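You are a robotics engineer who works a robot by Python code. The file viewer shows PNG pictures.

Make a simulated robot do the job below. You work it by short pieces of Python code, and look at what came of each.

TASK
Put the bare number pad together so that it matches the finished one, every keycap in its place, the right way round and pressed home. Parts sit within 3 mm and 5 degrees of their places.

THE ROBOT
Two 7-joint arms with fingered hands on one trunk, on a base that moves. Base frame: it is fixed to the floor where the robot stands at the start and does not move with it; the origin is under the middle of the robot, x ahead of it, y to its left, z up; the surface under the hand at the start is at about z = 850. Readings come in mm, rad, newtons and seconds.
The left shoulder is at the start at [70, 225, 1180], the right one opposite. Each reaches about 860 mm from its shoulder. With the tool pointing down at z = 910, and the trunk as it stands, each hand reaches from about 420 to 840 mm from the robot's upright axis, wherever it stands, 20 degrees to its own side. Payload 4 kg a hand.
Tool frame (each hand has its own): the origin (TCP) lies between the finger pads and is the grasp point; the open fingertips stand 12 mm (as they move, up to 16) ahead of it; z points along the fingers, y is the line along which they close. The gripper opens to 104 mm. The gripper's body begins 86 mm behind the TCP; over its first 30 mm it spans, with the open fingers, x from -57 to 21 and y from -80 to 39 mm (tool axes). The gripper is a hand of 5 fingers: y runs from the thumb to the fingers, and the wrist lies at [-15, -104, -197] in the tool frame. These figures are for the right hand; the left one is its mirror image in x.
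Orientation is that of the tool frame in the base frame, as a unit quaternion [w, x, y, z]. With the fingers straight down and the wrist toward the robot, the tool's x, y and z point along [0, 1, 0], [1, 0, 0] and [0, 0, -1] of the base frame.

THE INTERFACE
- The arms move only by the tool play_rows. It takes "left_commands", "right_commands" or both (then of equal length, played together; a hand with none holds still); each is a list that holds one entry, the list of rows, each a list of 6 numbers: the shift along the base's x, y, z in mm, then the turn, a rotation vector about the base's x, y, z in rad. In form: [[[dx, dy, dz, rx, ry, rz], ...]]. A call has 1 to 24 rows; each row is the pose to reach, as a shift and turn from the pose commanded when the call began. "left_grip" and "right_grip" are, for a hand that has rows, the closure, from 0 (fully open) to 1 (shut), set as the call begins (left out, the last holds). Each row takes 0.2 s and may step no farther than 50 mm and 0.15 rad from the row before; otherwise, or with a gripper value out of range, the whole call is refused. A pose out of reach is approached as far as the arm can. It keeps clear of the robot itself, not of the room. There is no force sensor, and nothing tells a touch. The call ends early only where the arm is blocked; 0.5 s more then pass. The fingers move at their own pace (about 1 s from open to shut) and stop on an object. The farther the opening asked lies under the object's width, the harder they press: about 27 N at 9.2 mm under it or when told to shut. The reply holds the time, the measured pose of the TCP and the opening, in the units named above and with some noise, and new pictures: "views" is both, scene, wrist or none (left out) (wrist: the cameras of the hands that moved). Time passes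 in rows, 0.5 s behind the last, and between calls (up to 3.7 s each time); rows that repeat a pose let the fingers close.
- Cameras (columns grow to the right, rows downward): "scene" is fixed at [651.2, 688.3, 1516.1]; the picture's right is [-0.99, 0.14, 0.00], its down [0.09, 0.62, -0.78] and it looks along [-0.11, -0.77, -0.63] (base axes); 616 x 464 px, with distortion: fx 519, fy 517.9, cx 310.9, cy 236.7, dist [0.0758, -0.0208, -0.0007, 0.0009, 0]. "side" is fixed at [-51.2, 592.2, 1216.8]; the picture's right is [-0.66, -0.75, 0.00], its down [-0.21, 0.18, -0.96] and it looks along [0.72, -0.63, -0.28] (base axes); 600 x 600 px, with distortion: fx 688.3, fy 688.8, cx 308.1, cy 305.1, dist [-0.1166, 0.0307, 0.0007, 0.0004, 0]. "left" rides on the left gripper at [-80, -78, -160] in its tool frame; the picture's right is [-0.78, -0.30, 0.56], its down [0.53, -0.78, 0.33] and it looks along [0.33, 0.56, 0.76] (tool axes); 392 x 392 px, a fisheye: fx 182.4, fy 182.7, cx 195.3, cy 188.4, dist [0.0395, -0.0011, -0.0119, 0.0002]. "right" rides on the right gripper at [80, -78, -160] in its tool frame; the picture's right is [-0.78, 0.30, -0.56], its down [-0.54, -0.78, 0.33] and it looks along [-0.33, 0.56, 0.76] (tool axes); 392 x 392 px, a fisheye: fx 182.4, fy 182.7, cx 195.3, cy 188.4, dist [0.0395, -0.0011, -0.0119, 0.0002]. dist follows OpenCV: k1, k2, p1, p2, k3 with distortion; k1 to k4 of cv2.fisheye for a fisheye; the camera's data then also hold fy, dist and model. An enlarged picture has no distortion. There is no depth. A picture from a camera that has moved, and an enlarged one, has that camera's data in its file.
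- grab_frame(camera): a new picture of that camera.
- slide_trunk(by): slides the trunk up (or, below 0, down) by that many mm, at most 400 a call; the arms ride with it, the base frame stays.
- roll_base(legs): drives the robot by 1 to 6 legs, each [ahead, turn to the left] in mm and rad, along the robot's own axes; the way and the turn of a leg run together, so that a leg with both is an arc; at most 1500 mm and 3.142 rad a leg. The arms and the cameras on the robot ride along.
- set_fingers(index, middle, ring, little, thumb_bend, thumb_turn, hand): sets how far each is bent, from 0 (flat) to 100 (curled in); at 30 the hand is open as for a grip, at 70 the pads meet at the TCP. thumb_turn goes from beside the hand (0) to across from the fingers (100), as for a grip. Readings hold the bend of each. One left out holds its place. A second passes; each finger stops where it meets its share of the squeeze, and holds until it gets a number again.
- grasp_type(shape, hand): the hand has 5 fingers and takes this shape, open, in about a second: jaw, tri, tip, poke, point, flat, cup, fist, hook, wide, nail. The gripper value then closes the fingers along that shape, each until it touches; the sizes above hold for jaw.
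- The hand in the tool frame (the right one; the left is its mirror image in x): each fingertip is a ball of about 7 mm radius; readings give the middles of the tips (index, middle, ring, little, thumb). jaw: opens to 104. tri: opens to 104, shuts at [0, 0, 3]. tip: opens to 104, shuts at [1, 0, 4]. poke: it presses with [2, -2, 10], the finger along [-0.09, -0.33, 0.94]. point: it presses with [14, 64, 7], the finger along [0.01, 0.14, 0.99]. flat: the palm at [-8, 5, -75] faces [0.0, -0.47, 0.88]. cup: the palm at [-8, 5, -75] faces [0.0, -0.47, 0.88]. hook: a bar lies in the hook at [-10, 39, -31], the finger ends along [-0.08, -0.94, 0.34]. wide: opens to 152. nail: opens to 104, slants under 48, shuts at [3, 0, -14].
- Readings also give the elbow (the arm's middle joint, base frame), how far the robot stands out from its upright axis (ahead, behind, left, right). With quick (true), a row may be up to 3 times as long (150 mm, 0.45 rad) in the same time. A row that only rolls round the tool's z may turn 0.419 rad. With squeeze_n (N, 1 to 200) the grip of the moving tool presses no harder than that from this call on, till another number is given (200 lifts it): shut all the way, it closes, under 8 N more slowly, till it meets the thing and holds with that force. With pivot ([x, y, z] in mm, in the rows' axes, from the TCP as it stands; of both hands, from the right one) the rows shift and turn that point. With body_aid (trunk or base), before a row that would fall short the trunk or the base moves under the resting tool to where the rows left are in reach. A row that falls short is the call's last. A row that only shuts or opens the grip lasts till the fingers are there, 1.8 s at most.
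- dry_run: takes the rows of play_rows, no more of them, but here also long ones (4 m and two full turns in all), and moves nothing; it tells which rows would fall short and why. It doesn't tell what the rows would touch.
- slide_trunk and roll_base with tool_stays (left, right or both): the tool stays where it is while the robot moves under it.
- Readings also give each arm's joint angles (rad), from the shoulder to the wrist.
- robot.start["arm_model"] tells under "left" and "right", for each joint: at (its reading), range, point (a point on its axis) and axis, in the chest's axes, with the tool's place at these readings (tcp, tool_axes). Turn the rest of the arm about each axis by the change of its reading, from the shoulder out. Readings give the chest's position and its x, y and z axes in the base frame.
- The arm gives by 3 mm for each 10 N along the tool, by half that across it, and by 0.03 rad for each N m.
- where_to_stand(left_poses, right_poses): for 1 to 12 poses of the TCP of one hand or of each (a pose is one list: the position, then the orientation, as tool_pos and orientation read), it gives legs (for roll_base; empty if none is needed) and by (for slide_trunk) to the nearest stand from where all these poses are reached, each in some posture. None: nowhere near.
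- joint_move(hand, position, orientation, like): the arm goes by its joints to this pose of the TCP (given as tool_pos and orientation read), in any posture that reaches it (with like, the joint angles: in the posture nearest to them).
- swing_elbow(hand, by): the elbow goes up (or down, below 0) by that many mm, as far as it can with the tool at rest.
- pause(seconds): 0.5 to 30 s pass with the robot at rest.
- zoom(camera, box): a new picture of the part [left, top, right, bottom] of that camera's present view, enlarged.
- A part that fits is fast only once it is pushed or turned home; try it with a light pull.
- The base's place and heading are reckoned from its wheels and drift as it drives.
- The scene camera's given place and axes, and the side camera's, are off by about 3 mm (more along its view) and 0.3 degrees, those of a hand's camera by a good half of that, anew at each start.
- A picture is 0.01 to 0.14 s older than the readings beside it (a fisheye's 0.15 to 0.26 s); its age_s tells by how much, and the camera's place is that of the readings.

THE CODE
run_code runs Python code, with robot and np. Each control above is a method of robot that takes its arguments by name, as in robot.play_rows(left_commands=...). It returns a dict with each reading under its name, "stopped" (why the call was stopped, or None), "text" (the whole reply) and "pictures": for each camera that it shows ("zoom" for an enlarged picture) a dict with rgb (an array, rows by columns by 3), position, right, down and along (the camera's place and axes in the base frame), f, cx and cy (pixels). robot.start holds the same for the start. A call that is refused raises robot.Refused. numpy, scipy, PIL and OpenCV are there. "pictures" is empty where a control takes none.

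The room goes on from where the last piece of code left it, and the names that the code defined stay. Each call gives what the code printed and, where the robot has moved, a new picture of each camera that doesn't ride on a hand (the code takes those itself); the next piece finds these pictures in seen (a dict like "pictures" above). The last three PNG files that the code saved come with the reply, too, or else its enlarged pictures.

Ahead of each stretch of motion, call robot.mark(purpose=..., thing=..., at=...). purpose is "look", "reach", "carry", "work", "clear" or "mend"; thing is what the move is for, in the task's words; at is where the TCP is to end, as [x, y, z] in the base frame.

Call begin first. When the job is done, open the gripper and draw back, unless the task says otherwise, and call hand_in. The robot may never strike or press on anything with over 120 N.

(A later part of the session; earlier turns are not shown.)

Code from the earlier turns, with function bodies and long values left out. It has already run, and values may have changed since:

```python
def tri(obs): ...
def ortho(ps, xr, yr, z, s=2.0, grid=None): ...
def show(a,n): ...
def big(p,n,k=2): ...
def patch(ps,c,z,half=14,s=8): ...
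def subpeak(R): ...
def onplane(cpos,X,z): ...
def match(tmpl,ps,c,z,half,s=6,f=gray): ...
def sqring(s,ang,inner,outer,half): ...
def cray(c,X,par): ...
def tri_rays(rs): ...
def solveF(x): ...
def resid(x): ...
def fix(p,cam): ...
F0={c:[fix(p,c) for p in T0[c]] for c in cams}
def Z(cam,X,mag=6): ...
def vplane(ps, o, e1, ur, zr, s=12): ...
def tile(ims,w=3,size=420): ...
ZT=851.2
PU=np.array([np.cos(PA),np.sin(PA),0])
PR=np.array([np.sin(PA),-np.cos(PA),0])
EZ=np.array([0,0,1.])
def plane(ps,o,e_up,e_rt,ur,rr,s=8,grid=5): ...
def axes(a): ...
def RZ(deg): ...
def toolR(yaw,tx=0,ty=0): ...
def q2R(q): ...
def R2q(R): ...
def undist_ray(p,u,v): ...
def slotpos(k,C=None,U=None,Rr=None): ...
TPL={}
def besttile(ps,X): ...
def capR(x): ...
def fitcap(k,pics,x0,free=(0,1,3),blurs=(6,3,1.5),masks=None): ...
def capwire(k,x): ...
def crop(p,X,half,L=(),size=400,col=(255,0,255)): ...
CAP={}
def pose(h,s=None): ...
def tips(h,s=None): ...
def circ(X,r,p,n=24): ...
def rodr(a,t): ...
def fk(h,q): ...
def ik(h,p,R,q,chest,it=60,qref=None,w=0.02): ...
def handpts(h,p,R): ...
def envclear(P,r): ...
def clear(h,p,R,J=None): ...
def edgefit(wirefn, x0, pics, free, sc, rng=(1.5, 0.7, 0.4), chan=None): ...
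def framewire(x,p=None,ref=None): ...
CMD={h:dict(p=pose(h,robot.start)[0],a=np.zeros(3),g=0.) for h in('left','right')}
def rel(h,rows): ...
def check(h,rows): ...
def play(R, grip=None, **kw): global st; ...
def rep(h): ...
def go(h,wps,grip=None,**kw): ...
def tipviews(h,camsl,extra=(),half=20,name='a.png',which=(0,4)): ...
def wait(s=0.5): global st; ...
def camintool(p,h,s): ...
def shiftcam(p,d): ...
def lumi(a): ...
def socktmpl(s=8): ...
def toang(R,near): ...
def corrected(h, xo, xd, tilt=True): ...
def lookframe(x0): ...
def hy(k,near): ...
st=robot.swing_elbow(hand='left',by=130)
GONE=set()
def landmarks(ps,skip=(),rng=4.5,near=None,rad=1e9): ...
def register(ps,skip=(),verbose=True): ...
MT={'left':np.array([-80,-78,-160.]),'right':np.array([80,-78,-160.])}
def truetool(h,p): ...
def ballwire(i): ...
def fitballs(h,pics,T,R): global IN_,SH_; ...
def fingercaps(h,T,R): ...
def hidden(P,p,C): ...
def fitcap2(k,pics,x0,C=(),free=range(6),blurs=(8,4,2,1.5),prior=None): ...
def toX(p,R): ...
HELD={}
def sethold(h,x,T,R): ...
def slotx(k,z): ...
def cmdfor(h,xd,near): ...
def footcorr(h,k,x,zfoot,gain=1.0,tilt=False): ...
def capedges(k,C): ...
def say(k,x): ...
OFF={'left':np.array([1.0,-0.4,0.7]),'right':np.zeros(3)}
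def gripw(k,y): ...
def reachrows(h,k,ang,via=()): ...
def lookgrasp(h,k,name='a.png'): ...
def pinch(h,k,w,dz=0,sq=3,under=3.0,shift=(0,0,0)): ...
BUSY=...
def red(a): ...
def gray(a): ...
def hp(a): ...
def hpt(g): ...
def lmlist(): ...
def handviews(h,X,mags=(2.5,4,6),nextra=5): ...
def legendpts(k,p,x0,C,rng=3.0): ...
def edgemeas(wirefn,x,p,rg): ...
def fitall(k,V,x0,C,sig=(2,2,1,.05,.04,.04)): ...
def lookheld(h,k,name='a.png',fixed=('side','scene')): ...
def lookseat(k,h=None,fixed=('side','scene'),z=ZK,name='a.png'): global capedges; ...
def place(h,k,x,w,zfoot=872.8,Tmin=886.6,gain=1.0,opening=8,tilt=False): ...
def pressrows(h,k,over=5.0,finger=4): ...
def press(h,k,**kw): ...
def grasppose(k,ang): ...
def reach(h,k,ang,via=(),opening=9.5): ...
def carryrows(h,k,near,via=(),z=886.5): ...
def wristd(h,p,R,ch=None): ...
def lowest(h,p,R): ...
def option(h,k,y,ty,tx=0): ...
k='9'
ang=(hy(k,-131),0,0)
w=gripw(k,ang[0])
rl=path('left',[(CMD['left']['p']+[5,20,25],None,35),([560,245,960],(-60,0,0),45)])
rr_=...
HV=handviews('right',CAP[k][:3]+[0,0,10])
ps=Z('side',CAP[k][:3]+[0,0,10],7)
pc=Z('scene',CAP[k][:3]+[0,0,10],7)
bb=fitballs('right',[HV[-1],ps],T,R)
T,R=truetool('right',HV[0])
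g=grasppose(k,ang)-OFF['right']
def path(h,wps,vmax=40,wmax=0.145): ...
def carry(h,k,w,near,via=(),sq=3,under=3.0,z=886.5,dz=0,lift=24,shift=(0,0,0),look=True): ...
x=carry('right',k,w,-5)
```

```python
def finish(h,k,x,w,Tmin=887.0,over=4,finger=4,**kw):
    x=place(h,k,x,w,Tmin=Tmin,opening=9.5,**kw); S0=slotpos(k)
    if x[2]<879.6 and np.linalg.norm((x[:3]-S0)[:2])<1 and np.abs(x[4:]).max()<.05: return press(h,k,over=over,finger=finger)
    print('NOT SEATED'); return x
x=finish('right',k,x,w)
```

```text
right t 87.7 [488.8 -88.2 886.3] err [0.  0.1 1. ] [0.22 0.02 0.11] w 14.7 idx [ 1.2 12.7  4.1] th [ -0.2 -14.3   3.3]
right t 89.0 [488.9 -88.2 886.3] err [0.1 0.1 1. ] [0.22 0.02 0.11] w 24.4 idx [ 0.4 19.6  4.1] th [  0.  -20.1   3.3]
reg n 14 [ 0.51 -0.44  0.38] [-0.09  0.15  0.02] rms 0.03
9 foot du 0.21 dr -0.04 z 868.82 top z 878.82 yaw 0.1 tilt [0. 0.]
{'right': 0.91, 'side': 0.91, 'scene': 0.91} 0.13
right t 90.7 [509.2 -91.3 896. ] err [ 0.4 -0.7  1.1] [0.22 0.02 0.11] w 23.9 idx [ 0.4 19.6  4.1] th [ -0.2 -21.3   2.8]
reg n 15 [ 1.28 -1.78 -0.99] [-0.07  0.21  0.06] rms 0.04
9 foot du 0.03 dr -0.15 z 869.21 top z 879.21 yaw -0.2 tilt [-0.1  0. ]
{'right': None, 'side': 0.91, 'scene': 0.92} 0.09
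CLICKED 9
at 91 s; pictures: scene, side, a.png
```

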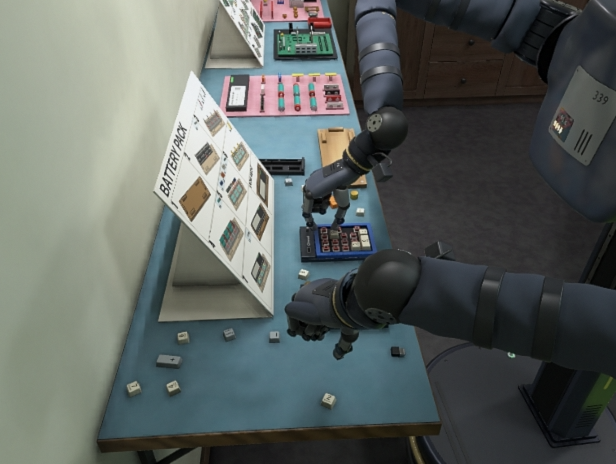

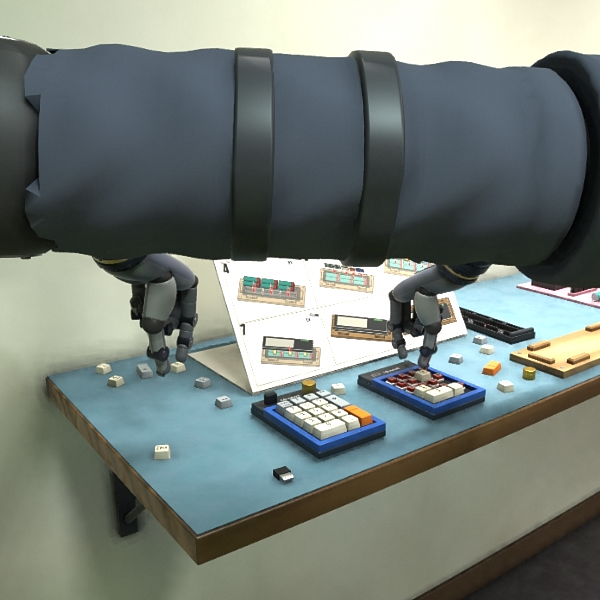

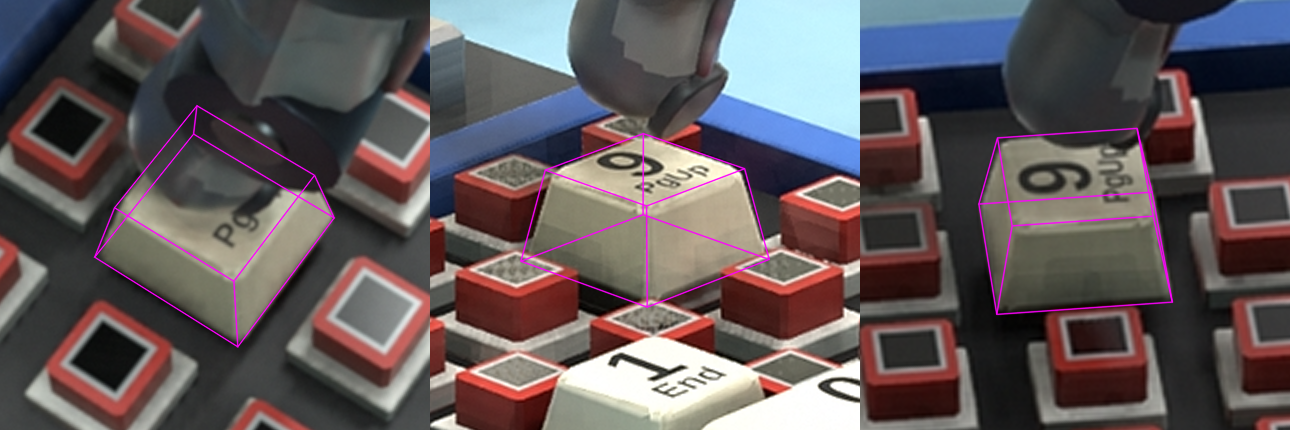

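```python
c=CAP['*'][:3]
pa=Z('side',c+[15,0,0],7); pb=Z('scene',c+[15,0,0],7)
o=np.r_[c[:2],ZT]; u,r_=axes(CAP['*'][3]-np.pi/2)
show(np.hstack([plane(pa,o,u,r_,(-20,70),(-40,45),5),plane(F0['right'],o,u,r_,(-20,70),(-40,45),5),plane(F0['right'],o+EZ*5,u,r_,(-20,70),(-40,45),5)]),'a.png')
```

```text
at 91 s; pictures: a.png
```

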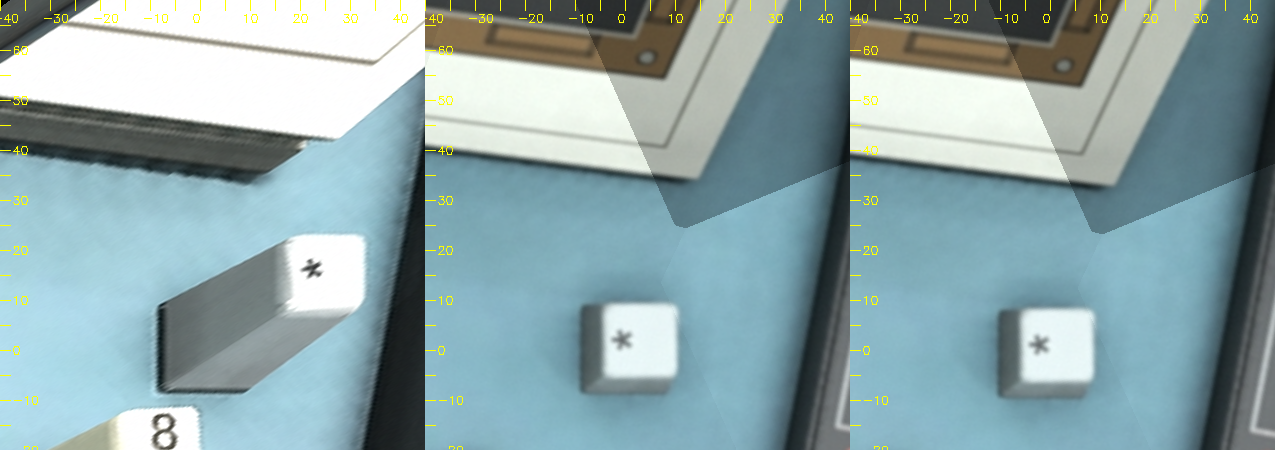

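```python
k='*'; ang=(hy(k,2),0,0); OFF['right']=np.array([0.3,-0.2,1.8])
w=reach('right',k,ang,[(CMD['right']['p']+[0,-20,16],None,26)],opening=8.5)
```

```text
rows 11 sign 3 wall 224 every row is in reach
right t 93.2 [ 554.5 -314.3  862.9] err [0.4 0.1 0.8] [ 0.24  0.09 -0.29] w 23.8 idx [ 0.4 19.6  4.1] th [ -0.2 -19.5   2.7]
reg n 3 [ 0.62 -0.86  2.04] [-0.01  0.02  0.1 ] rms 0.03
* T-cmd [ 0.41 -0.44  3.05] Tz 865.15 cap in tool [-0.08 -0.48  3.95] moved [ 0.03 -0.02  0.  ] [0.68] [1.0]
at 93 s; pictures: scene, side, a.png
```

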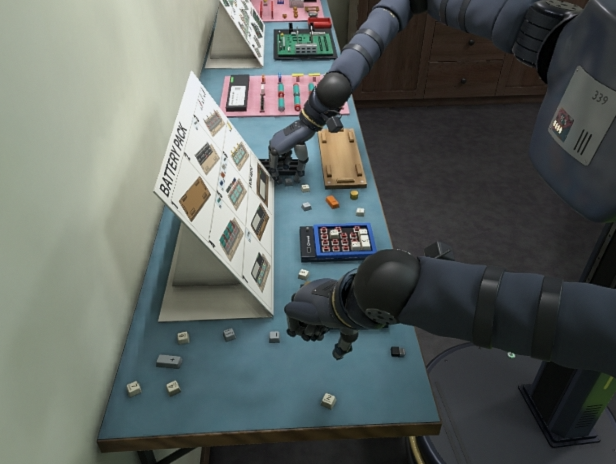

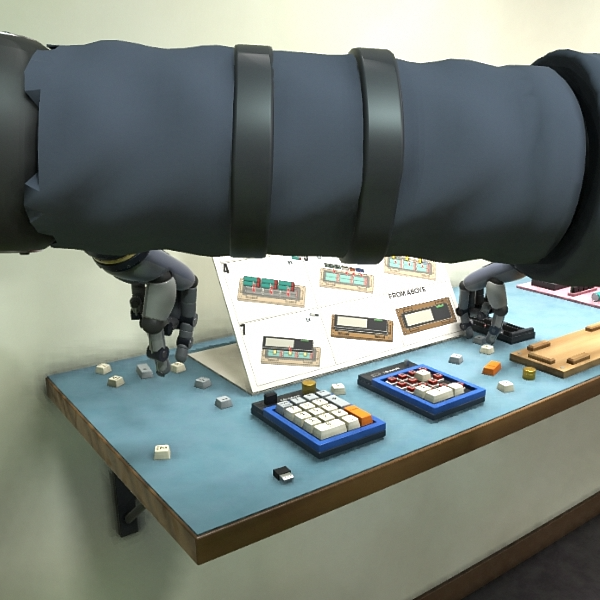

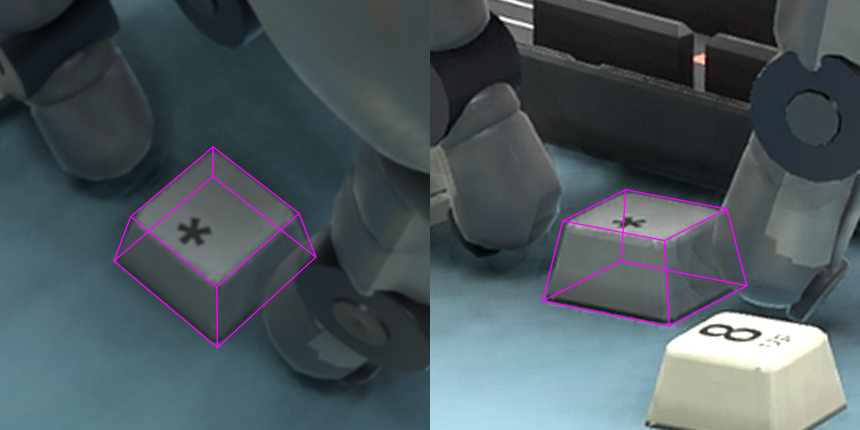

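```python
def sethz(h,z=2.8):
    v=CMD[h]['R'].apply(HELD[h][0]); v[2]=-z; HELD[h]=(CMD[h]['R'].inv().apply(v),HELD[h][1])
sethz('right',2.4)
x=carry('right',k,w,-95,dz=-.4)
```

```text
rows 15 sign 6 wall 224 every row is in reach
right t 94.1 [ 553.8 -315.5  863.4] err [-0.3 -1.1  1.7] [ 0.24  0.09 -0.29] w 12.6 idx [ 0.9 12.9  4.1] th [ -0.1 -13.2   2.9]
right t 97.6 [508.2 -90.6 888.1] err [0.7 0.6 0.8] [0.05 0.08 0.13] w 12.9 idx [ 0.9 12.9  4.1] th [  0.5 -12.7   3.3]
reg n 8 [ 1.5  2.1 -0.6] [0.12 0.04 0.13] rms 0.05
* foot du 0.67 dr 0.62 z 876.29 top z 886.29 yaw -0.7 tilt [-1.6 -0.5]
{'right': (0.92, 9), 'side': (None, 6), 'scene': (None, 0)} 0.54 | T [507.78 -91.05 888.49] T-cmd [0.3  0.17 1.19] in tool [0.55 0.2  2.21]
at 98 s; pictures: scene, side, a.png
```

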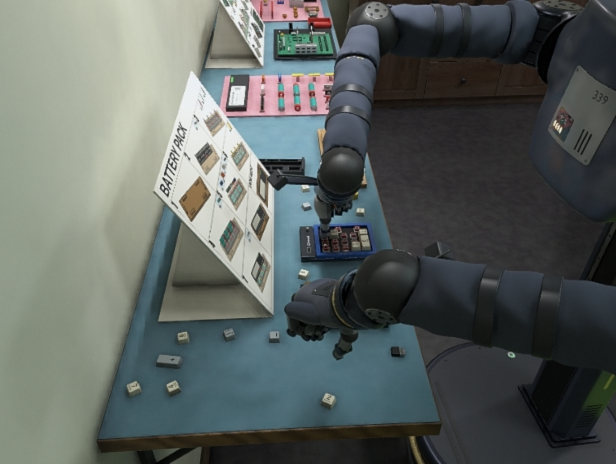

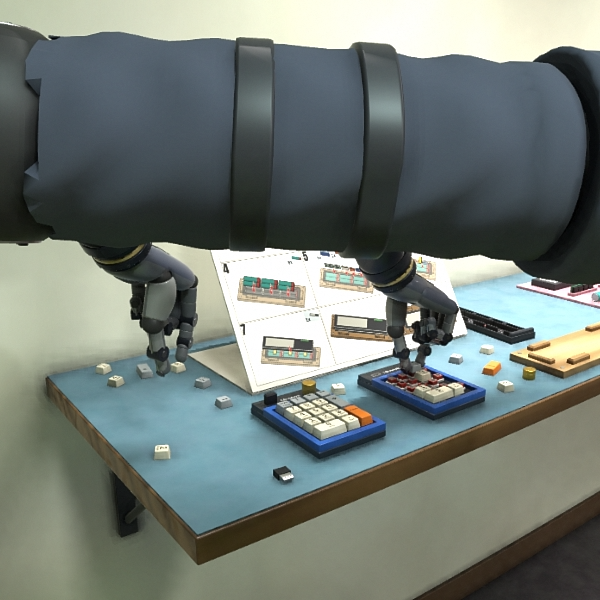

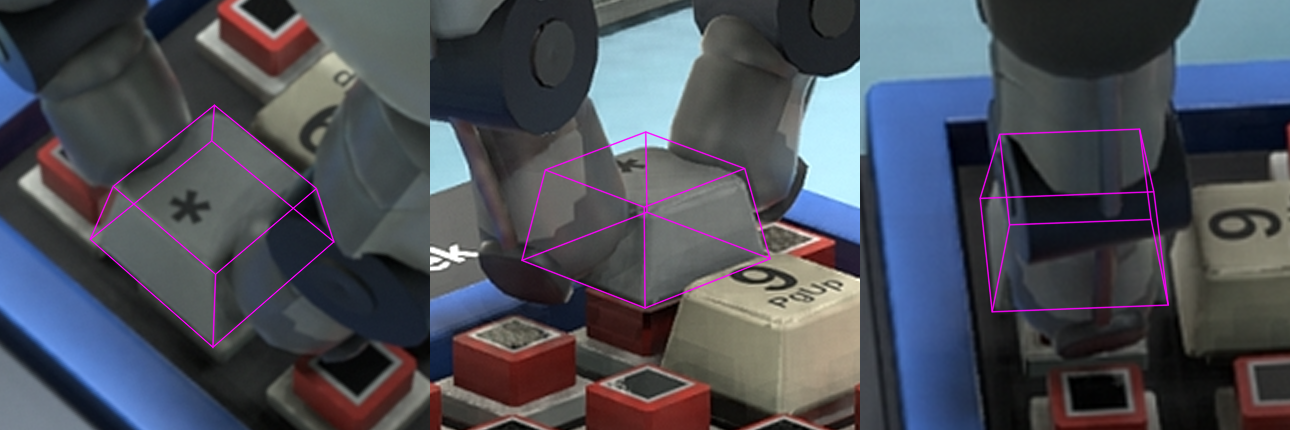

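```python
HV=handviews('right',x[:3]); T,R=truetool('right',HV[0]); C=fingercaps('right',T,R); V={'right':HV[-1],'side':Z('side',x[:3],9),'scene':Z('scene',x[:3],9)}
def dots(k,x):
    g,P=TPL[k]; m=hpt(g)<-.3; W=capR(x).apply(P[m][::9])+x[:3]; return [(a,a+[0.01,0,0]) for a in W]
show(tile([crop(V[c],x[:3]-[0,0,5],15,capwire(k,x)+dots(k,x),640) for c in('right','side')],2,640),'a.png')
```

```text
reg n 8 [ 1.17  2.13 -0.47] [ 0.12 -0.04  0.15] rms 0.02
at 98 s; pictures: a.png
```

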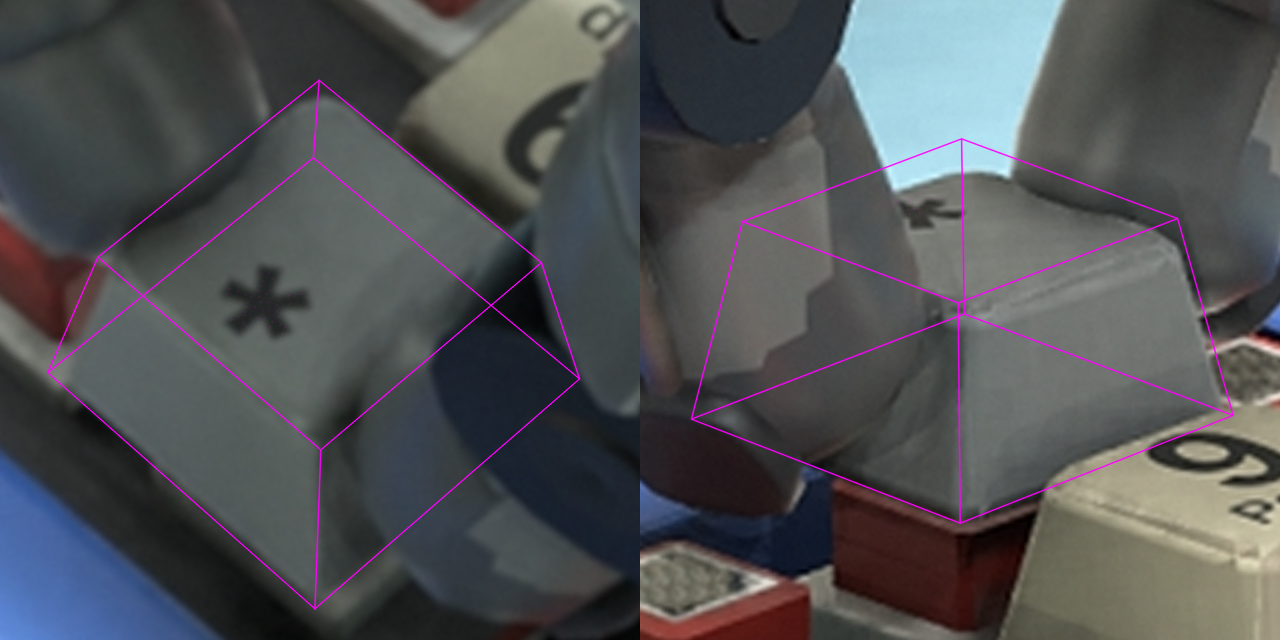

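```python
C2=[(c_,r-1.3) for c_,r in C]
for dz in(-.5,-1):
    xx,info,rms=fitall(k,V,x+[0,0,dz,0,0,0],C2); print(info,rms); say(k,xx)
show(tile([crop(V[c],x[:3]-[0,0,5],15,capwire(k,xx),640) for c in('right','side')],2,640),'a.png')
```

```text
{'right': (0.9, 12), 'side': (0.79, 12), 'scene': (None, 0)} 0.79
* foot du 0.43 dr 0.84 z 875.55 top z 885.55 yaw -2.2 tilt [-1.4 -1.3]
{'right': (0.9, 12), 'side': (0.79, 12), 'scene': (None, 0)} 0.79
* foot du 0.43 dr 0.83 z 875.55 top z 885.55 yaw -2.1 tilt [-1.4 -1.2]
at 98 s; pictures: a.png
```

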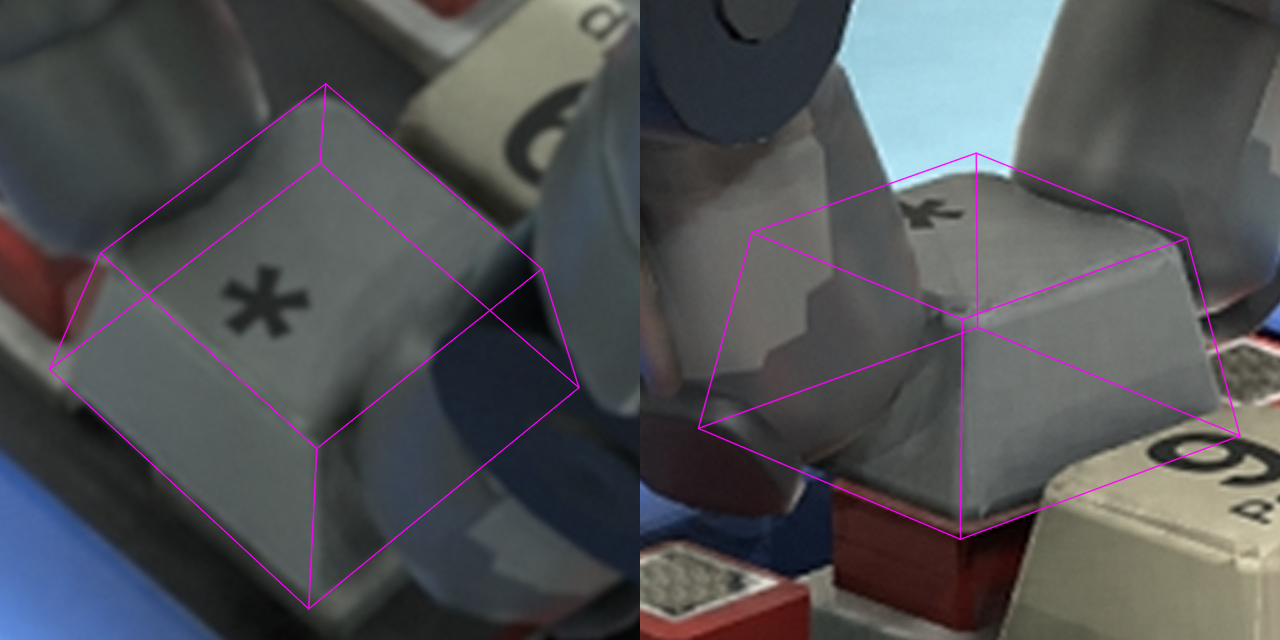

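```python
def fingercaps(h,T,R):
    ft=np.array(st[h+'_fingertips']); C=[]
    for i,sg,r in((0,1,6.6),(4,-1,7.8)):
        a=ft[i]; b=a+[0,sg*7,-13]; c=b+[0,sg*8,-22]
        for t in np.linspace(0,1,4): C.append((R.apply(a+(b-a)*t)+T,r+1.8*t))
        for t in np.linspace(.3,1,4): C.append((R.apply(b+(c-b)*t)+T,r+2))
    return C
x=(x+xx)/2; x[:3]-=0.2*PU+0.15*PR; OFF['right']=np.array([0.3,0,1.4])
x=finish('right',k,x,w,Tmin=886.6)
```

```text
right t 99.0 [507.7 -92.  885.5] err [ 0.5 -1.4  0.3] [0.05 0.08 0.07] w 12.9 idx [ 0.9 12.9  4.1] th [  0.5 -12.7   3.3]
right t 100.5 [507.6 -91.9 885.5] err [ 0.4 -1.3  0.3] [0.05 0.08 0.07] w 22.8 idx [ 0.3 19.6  4.3] th [ -0.5 -21.    3.1]
reg n 9 [ 0.49  0.82 -0.1 ] [0.02 0.02 0.08] rms 0.02
* foot du 0.18 dr -0.07 z 868.79 top z 878.79 yaw -0.3 tilt [ 0.1 -0. ]
{'right': 0.91, 'side': 0.89, 'scene': None} 0.12
right t 102.2 [ 505.1 -110.7  896.3] err [-0.4  0.7  1.2] [0.05 0.08 0.07] w 23.7 idx [ 0.3 19.6  4.3] th [  0.  -21.1   3.3]
reg n 12 [ 0.86  0.62 -0.76] [0.18 0.01 0.18] rms 0.03
* foot du 0.13 dr -0.12 z 869.18 top z 879.18 yaw 0.4 tilt [ 0.1 -0.4]
{'right': 0.94, 'side': 0.88, 'scene': 0.85} 0.26
CLICKED *
at 102 s; pictures: scene, side, a.png
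```

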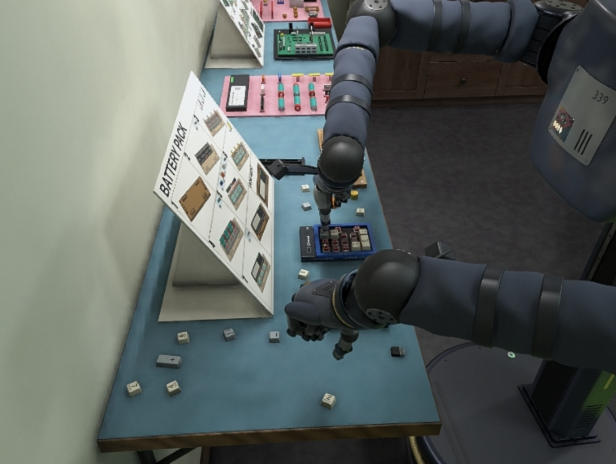

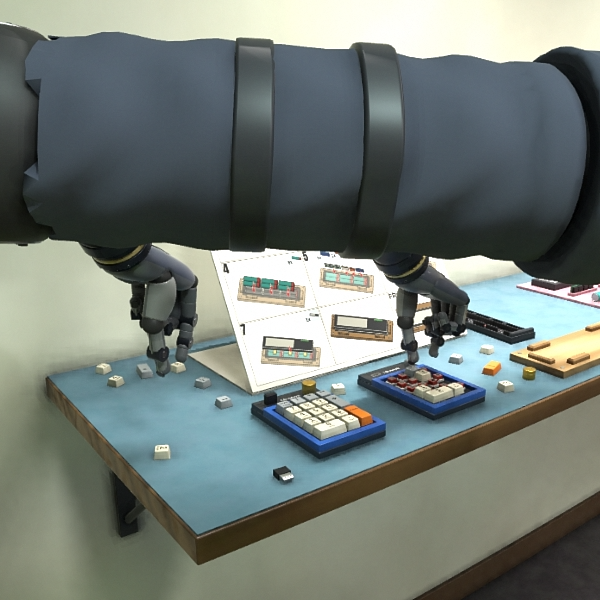

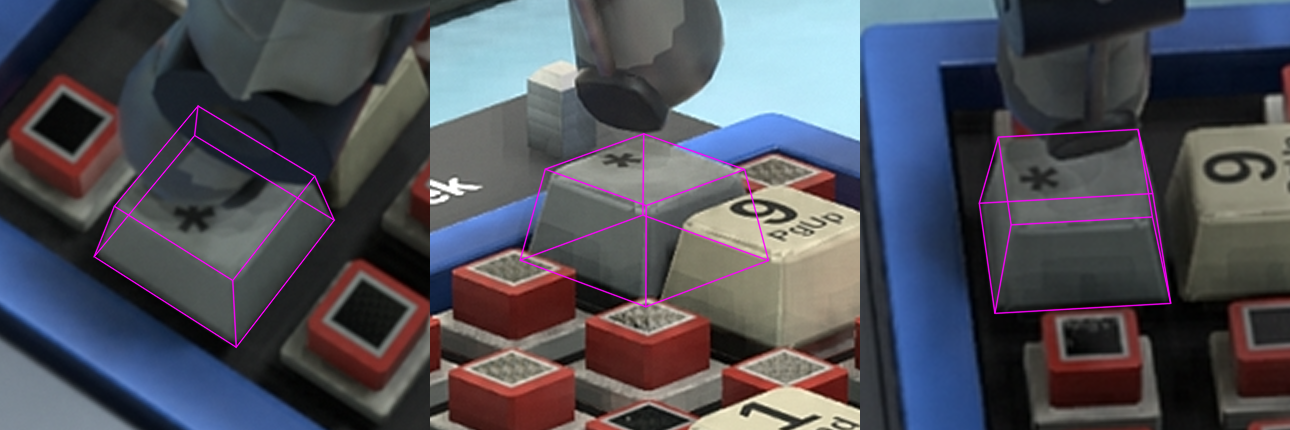

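```python
k='3'; ang=(hy(k,-18),0,0); OFF['right']=np.array([0.3,0,1.6])
w=reach('right',k,ang,[(CMD['right']['p']+[-8,-8,16],-88,26)],opening=9)
e=HELD['right'][0]
if abs(e[0])<1.3 and abs(e[1])<2 and e[2]<4.4:
    sethz('right',2.4); x=carry('right',k,w,-95,dz=-.3)
```

```text
rows 14 sign 107 wall 245 every row is in reach
right t 105.3 [ 415.9 -177.6  863.4] err [ 0.2 -0.4  1.1] [-0.2   0.28  0.15] w 23.2 idx [ 0.3 19.6  4.3] th [  0.6 -20.3   3.4]
reg n 18 [-0.15 -1.06  0.84] [0.   0.07 0.13] rms 0.04
3 T-cmd [ 0.79 -0.96  3.35] Tz 865.65 cap in tool [ 0.42 -1.26  4.44] moved [-0.11 -0.03  0.  ] [0.92] [1.0]
at 105 s; pictures: scene, side, a.png
```

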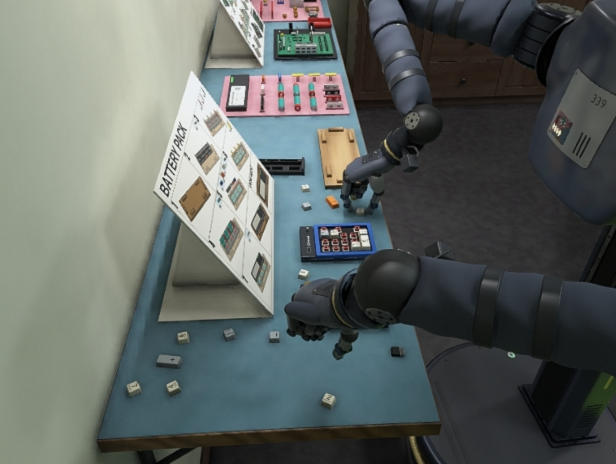

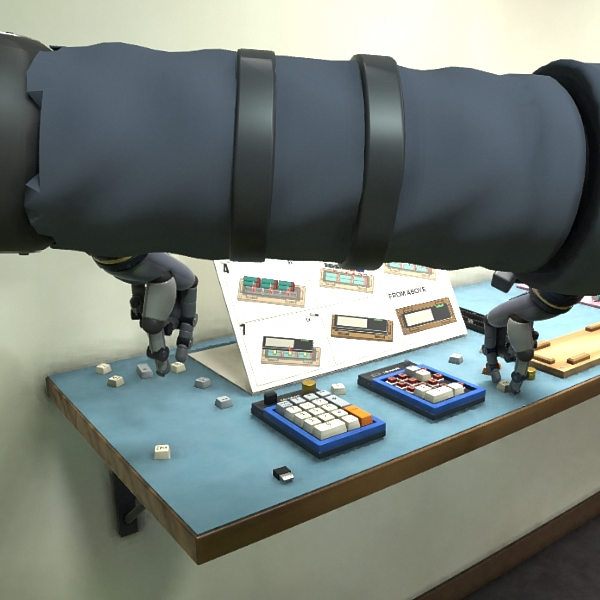

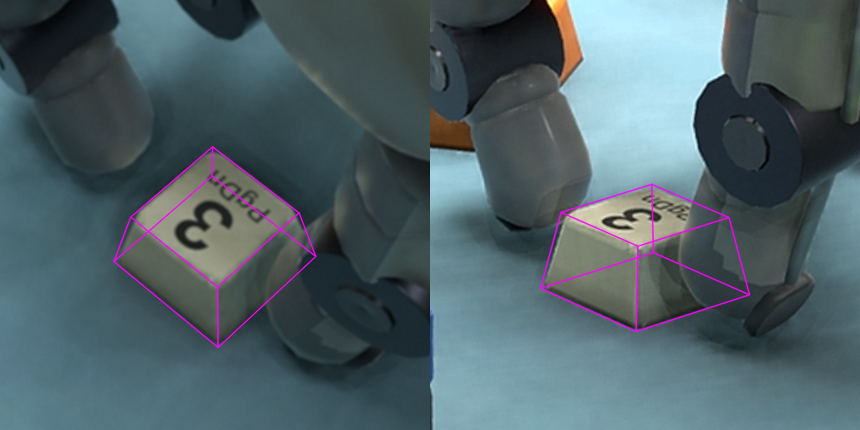

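```python
def sethyz(h,z=2.4,y=0.1):
    HELD[h]=(np.array([HELD[h][0][0],y,HELD[h][0][2]]),HELD[h][1]); sethz(h,z)
sethyz('right'); x=carry('right',k,w,-95,dz=-.6)
```

```text
rows 13 sign 135 wall 283 every row is in reach
right t 106.4 [ 416.2 -177.4  862.9] err [ 0.5 -0.2  1.2] [-0.2   0.28  0.15] w 11.9 idx [ 0.8 12.6  4.7] th [  0.3 -13.8   3.2]
right t 109.4 [450.3 -85.3 888.7] err [0.  0.2 1.2] [ 0.08  0.08 -0.09] w 13.0 idx [ 0.8 12.6  4.7] th [  0.1 -13.3   3.5]
reg n 14 [ 0.88  0.24 -0.19] [ 0.06 -0.01  0.01] rms 0.04
3 foot du -0.36 dr 0.25 z 876.11 top z 886.11 yaw 0.6 tilt [0.5 0.7]
{'right': (0.93, 12), 'side': (0.92, 8), 'scene': (None, 0)} 0.54 | T [450.61 -85.66 888.45] T-cmd [ 0.34 -0.17  0.95] in tool [0.2  0.26 2.34]
at 110 s; pictures: scene, side, a.png
```

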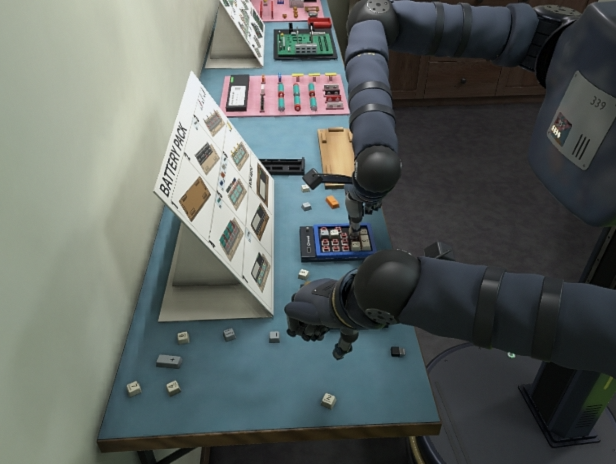

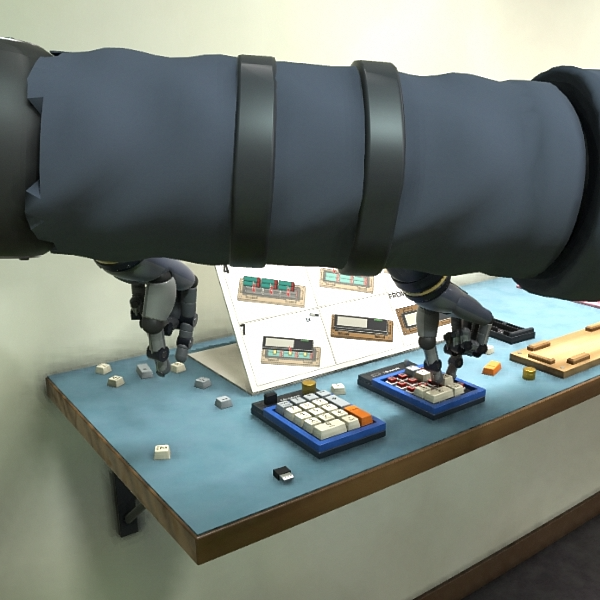

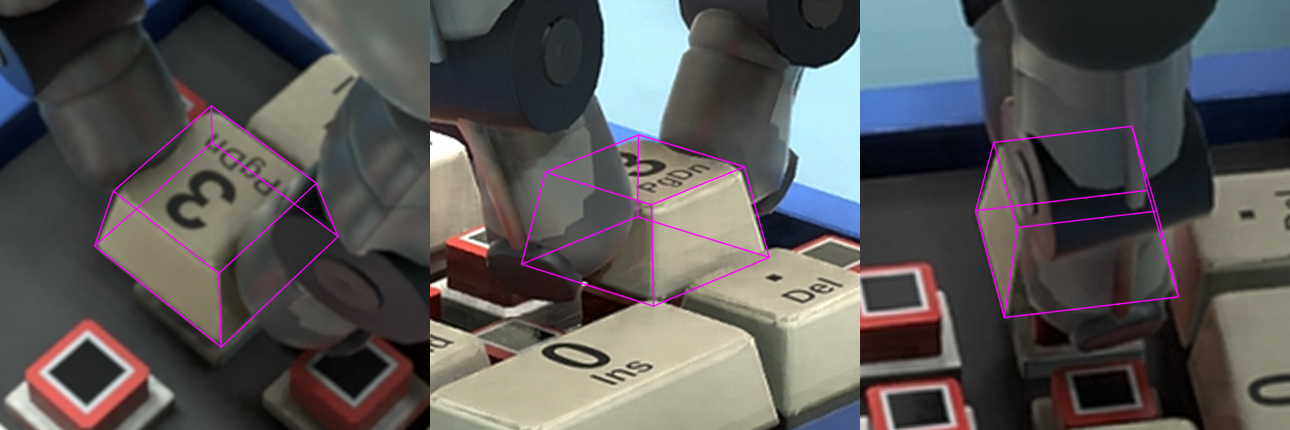

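```python
def finish(h,k,x,w,Tmin=886.6,over=4,finger=4,opening=8.5,**kw):
    x=place(h,k,x,w,Tmin=Tmin,opening=opening,**kw); S0=slotpos(k)
    if x[2]<879.6 and np.linalg.norm((x[:3]-S0)[:2])<1 and np.abs(x[4:]).max()<.05: return press(h,k,over=over,finger=finger)
    print('NOT SEATED'); return x
OFF['right']=np.array([0.3,-0.1,1.1])
x=finish('right',k,x,w)
kk='Enter'; a1=(hy(kk,-74),0,0); g1=grasppose(kk,a1)
check('right',path('right',[(g1+EZ*30,a1),(g1,a1),(g1+EZ*30,a1),(slotpos(kk)+EZ*910,-185),(slotpos(kk)+EZ*885,-185),(slotpos(kk)+EZ*885-PU*30,-185)]))
```

```text
right t 110.8 [451. -86. 886.] err [ 0.3 -0.7  0.5] [ 0.07 -0.03  0.09] w 13.0 idx [ 0.8 12.6  4.7] th [  0.1 -13.3   3.5]
right t 112.1 [451.1 -86.  886.1] err [ 0.4 -0.7  0.6] [ 0.07 -0.03  0.09] w 21.9 idx [ 1.3 18.9  3.1] th [  0.4 -19.1   3.5]
reg n 13 [-0.66  0.38  1.4 ] [ 0.03 -0.11  0.05] rms 0.04
3 foot du 0.13 dr 0.17 z 868.70 top z 878.70 yaw -0.0 tilt [ 0. -0.]
{'right': 0.93, 'side': 0.93, 'scene': None} 0.09
right t 113.8 [ 448.7 -106.4  895.2] err [ 0.1 -0.9  0.1] [ 0.07 -0.03  0.09] w 22.4 idx [ 1.3 18.9  3.1] th [  0.1 -20.6   3.5]
reg n 15 [ 1.19 -0.51 -3.27] [ 0.11 -0.07  0.06] rms 0.05
3 foot du 0.03 dr -0.04 z 869.10 top z 879.10 yaw -0.0 tilt [0.  0.1]
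{'right': None, 'side': 0.91, 'scene': 0.86} 0.09
CLICKED 3
rows 21 sign 104 wall 238 every row is in reach
at 114 s; pictures: scene, side, a.png
```

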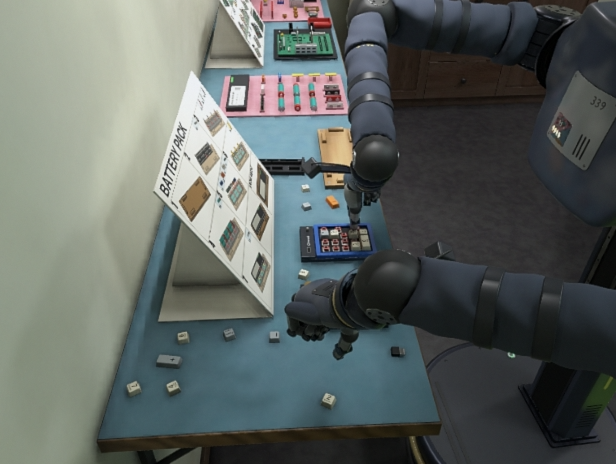

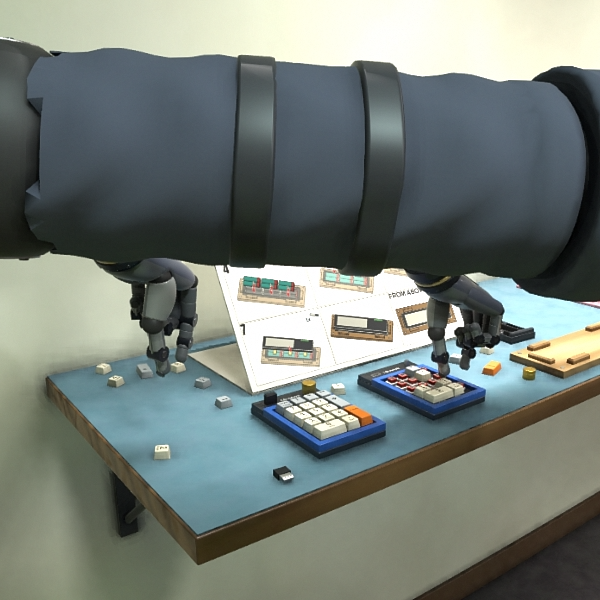

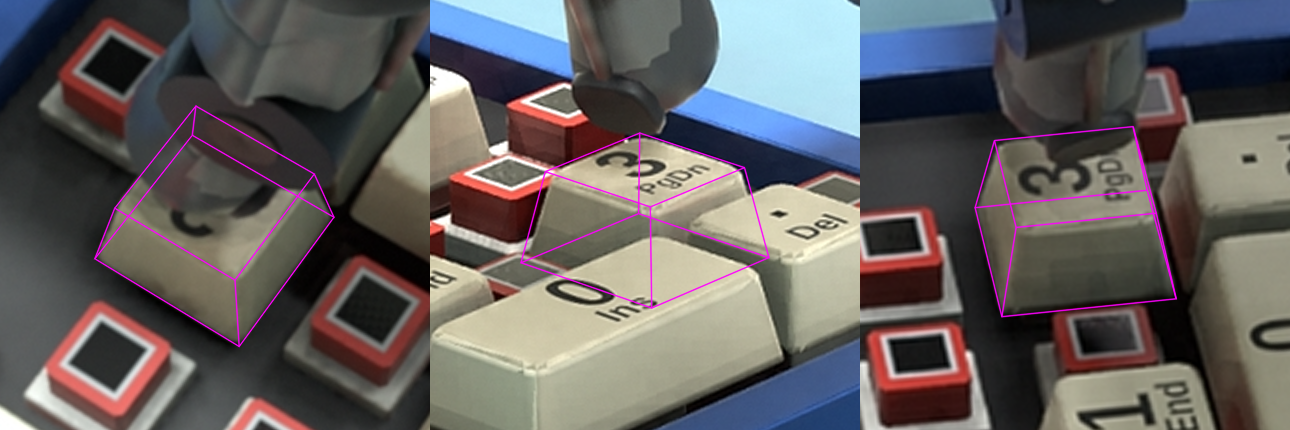

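```python
k='Enter'; ang=(hy(k,-74),0,0); OFF['right']=np.array([0.3,-0.2,1.9])
w=reach('right',k,ang,[(CMD['right']['p']+[2,-14,14],-92,26)],opening=9)
e=HELD['right'][0]
if abs(e[0])<1.3 and abs(e[1])<2 and e[2]<4.6:
    sethyz('right',2.0); x=carry('right',k,w,-185,dz=-.6)
```

```text
rows 8 sign 104 wall 285 every row is in reach
right t 115.9 [ 467.8 -221.9  863.8] err [-0.2  0.6  1.8] [ 0.23  0.03 -0.1 ] w 40.9 idx [ 0.5 28.7  4.1] th [  0.  -30.4   2.7]
reg n 2 [ 0.07 -0.12  0.08] [-0.01 -0.    0.14] rms 0.01
Enter T-cmd [ 0.95 -0.19  1.34] Tz 863.34 cap in tool [-1.09 -0.64  2.14] moved [-0.18  0.03  0.  ] [0.69] [1.0]
rows 17 sign 101 wall 238 every row is in reach
right t 116.8 [ 468.  -222.4  863.4] err [-0.   0.1  2. ] [ 0.13 -0.1  -0.21] w 33.1 idx [-0.7 23.4  3.5] th [  0.4 -22.5   3. ]
right t 120.7 [ 439.7 -106.1  886.4] err [ 0.2 -1.7 -0.4] [ 0.02 -0.09 -0.1 ] w 31.3 idx [-0.1 22.2  3.8] th [ -0.4 -23.8   3.5]
reg n 10 [ 1.39 -0.16 -0.25] [ 0.06 -0.02  0.09] rms 0.03
Enter foot du 0.67 dr 0.43 z 874.70 top z 884.70 yaw 1.0 tilt [-0.3 -0.2]
{'right': (0.78, 23), 'side': (0.85, 18), 'scene': (0.86, 17)} 0.84 | T [ 440.5  -104.97  887.89] T-cmd [ 0.98 -0.55  1.1 ] in tool [-0.81  0.17  3.2 ]
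at 121 s; pictures: scene, side, a.png
```

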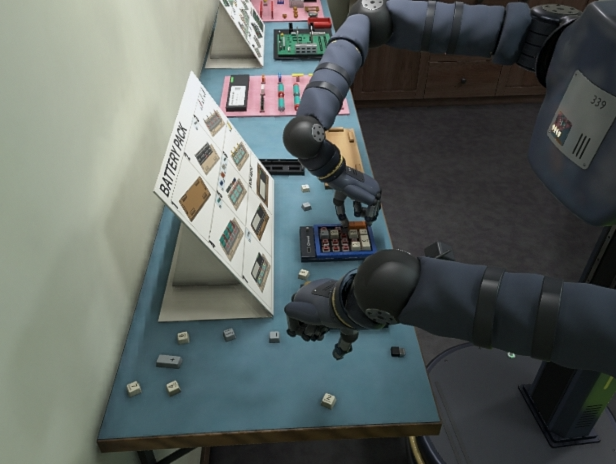

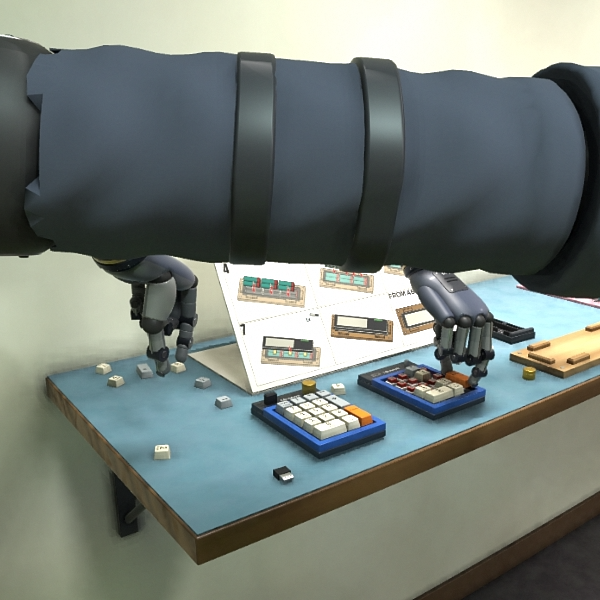

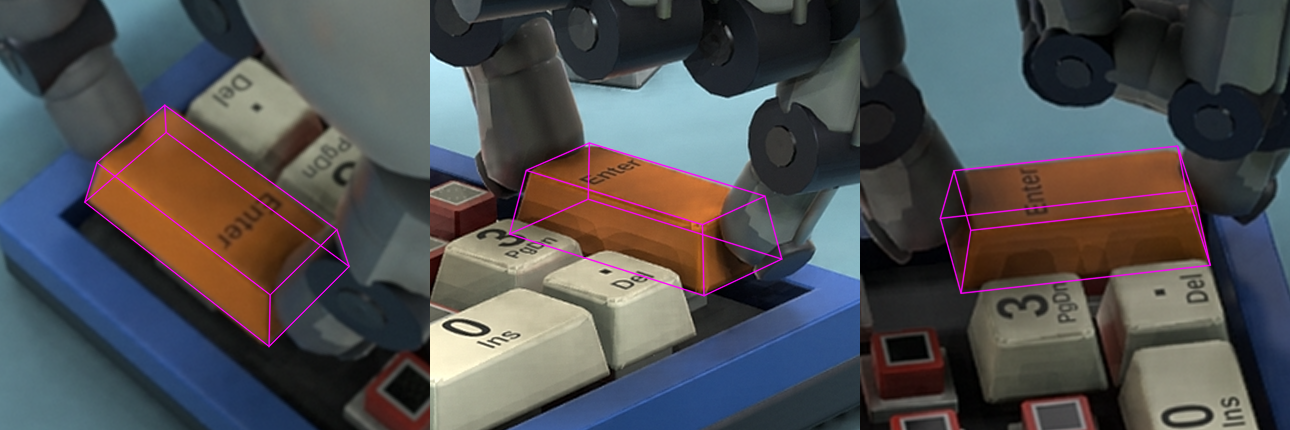

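```python
OFF['right']=np.array([0.6,-0.3,1.1])
x=finish('right',k,x,w,Tmin=886.2,opening=7.5)
```

```text
right t 122.3 [ 439.2 -103.9  885.1] err [0.3 0.  0. ] [-0.06 -0.    0.14] w 28.2 idx [-0.2 22.8  3.7] th [ -0.1 -23.3   2.9]
right t 123.7 [ 439.3 -103.9  885.2] err [0.4 0.  0.1] [-0.06 -0.    0.14] w 43.0 idx [-0.7 26.8  5.1] th [  0.1 -29.    2.5]
reg n 10 [ 3.43  0.57 -0.68] [ 0.02 -0.05 -0.01] rms 0.02
Enter foot du 0.09 dr -0.17 z 868.74 top z 878.74 yaw -0.2 tilt [-0.   0.1]
{'right': 0.87, 'side': 0.84, 'scene': 0.86} 0.29
right t 125.6 [ 408.3 -100.   896.6] err [-1.6 -0.4  1.4] [-0.06 -0.    0.14] w 40.9 idx [-0.7 26.8  5.1] th [  0.1 -29.    2.5]
reg n 21 [ 2.81 -1.11 -1.11] [-0.09 -0.16  0.06] rms 0.03
Enter foot du 0.07 dr -0.09 z 869.16 top z 879.16 yaw -0.7 tilt [0.  0.1]
{'right': 0.76, 'side': 0.83, 'scene': 0.55} 0.12
CLICKED Enter
at 126 s; pictures: scene, side, a.png
```

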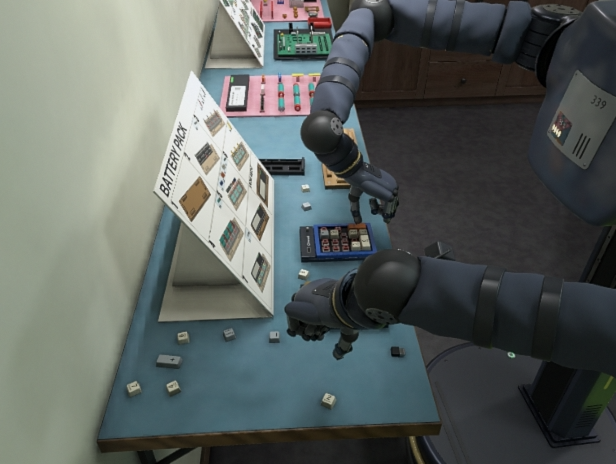

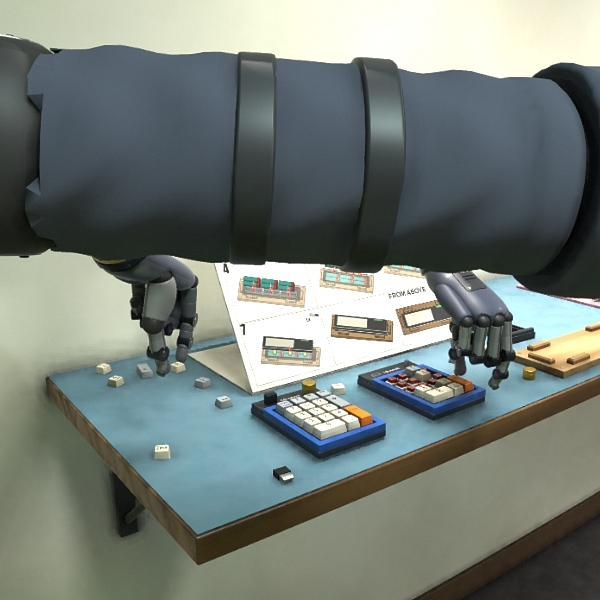

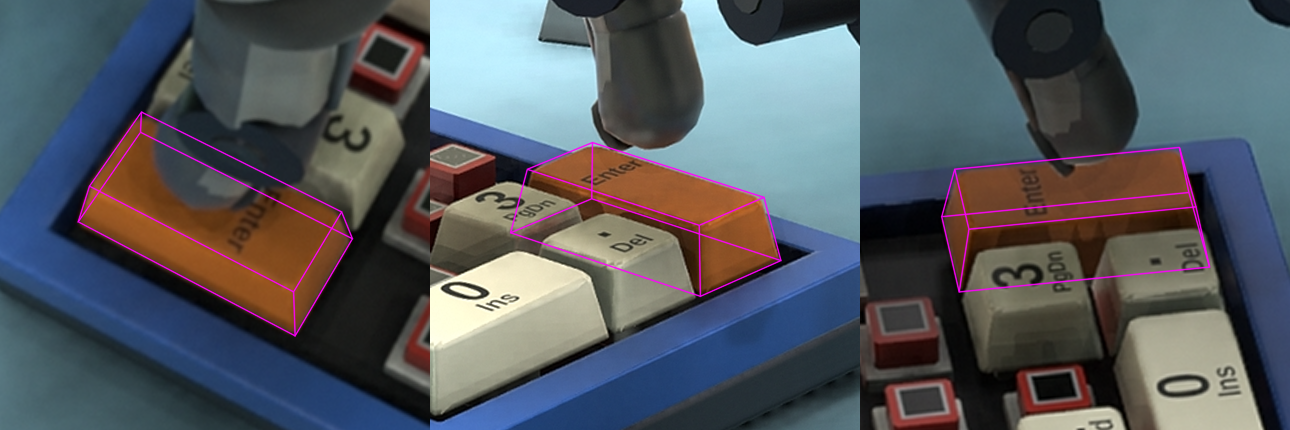

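```python
robot.mark(purpose='clear',thing='keycap Enter',at=[385,-335,960])
rows=path('right',[(CMD['right']['p']+[0,-12,18],None,26),([385,-335,960],-163,45)])
if check('right',rows):
    play({'right':rows},{'right':24})
    before={h:pose(h) for h in CMD}; b0=np.array(st['robot x, y, heading']); ch0=np.array(st['chest position'])
    robot.mark(purpose='reach',thing='keycap 7',at=[840,201,864])
    st=robot.roll_base(legs=[[80,0]]); print(st['text'])
```

```text
rows 7 sign 155 wall 279 every row is in reach
right t 127.5 [ 385.4 -334.   961.5] err [0.4 1.  1.5] [-0.14 -0.18 -0.17] w 21.8 idx [-0.6 20.3  4. ] th [  0.3 -20.1   3.1]
t: 129.2
left_tool_pos: [638.5, 245.4, 959.8]
left_orientation: [0.002, 0.965, 0.26, 0.002]
left_grip_width: 22.5
left_shape: tip
left_bend: [60.0, 93.0, 95.0, 96.0, 61.0, 100.0]
left_fingertips: [[0.1, 18.7, 3.6], [7.8, -4.0, -48.1], [24.1, -7.4, -54.7], [36.1, -8.0, -62.1], [0.1, -20.1, 3.5]]
left_joint angles: [1.728, 1.031, -1.85, 1.642, 1.997, -0.852, -0.609]
left_elbow: [335.5, 498.3, 1202.2]
right_tool_pos: [463.4, -333.9, 961.9]
right_orientation: [0.002, 0.806, -0.592, 0.002]
right_grip_width: 21.8
right_shape: tip
right_bend: [59.0, 93.0, 95.0, 96.0, 62.0, 100.0]
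right_fingertips: [[-0.6, 20.3, 4.0], [-8.3, -3.9, -47.0], [-25.1, -7.2, -54.8], [-37.0, -8.1, -62.0], [0.3, -20.1, 3.1]]
right_joint angles: [1.894, 0.997, -2.054, 1.857, -1.148, 1.894, 0.518]
right_elbow: [338.3, -492.8, 1230.4]
trunk travel left (down, up): [-674.0, 266.0]
robot x, y, heading: [80.5, 1.1, -0.001]
stands out: [624.0, 270.0, 571.0, 569.0]
chest position: [77.3, -0.2, 1177.5]
chest axes: [[1.0, 0.0008, 0.0016], [-0.0008, 1.0, 0.0], [-0.0016, 0.0, 1.0]]
at 129 s; pictures: scene, side
```

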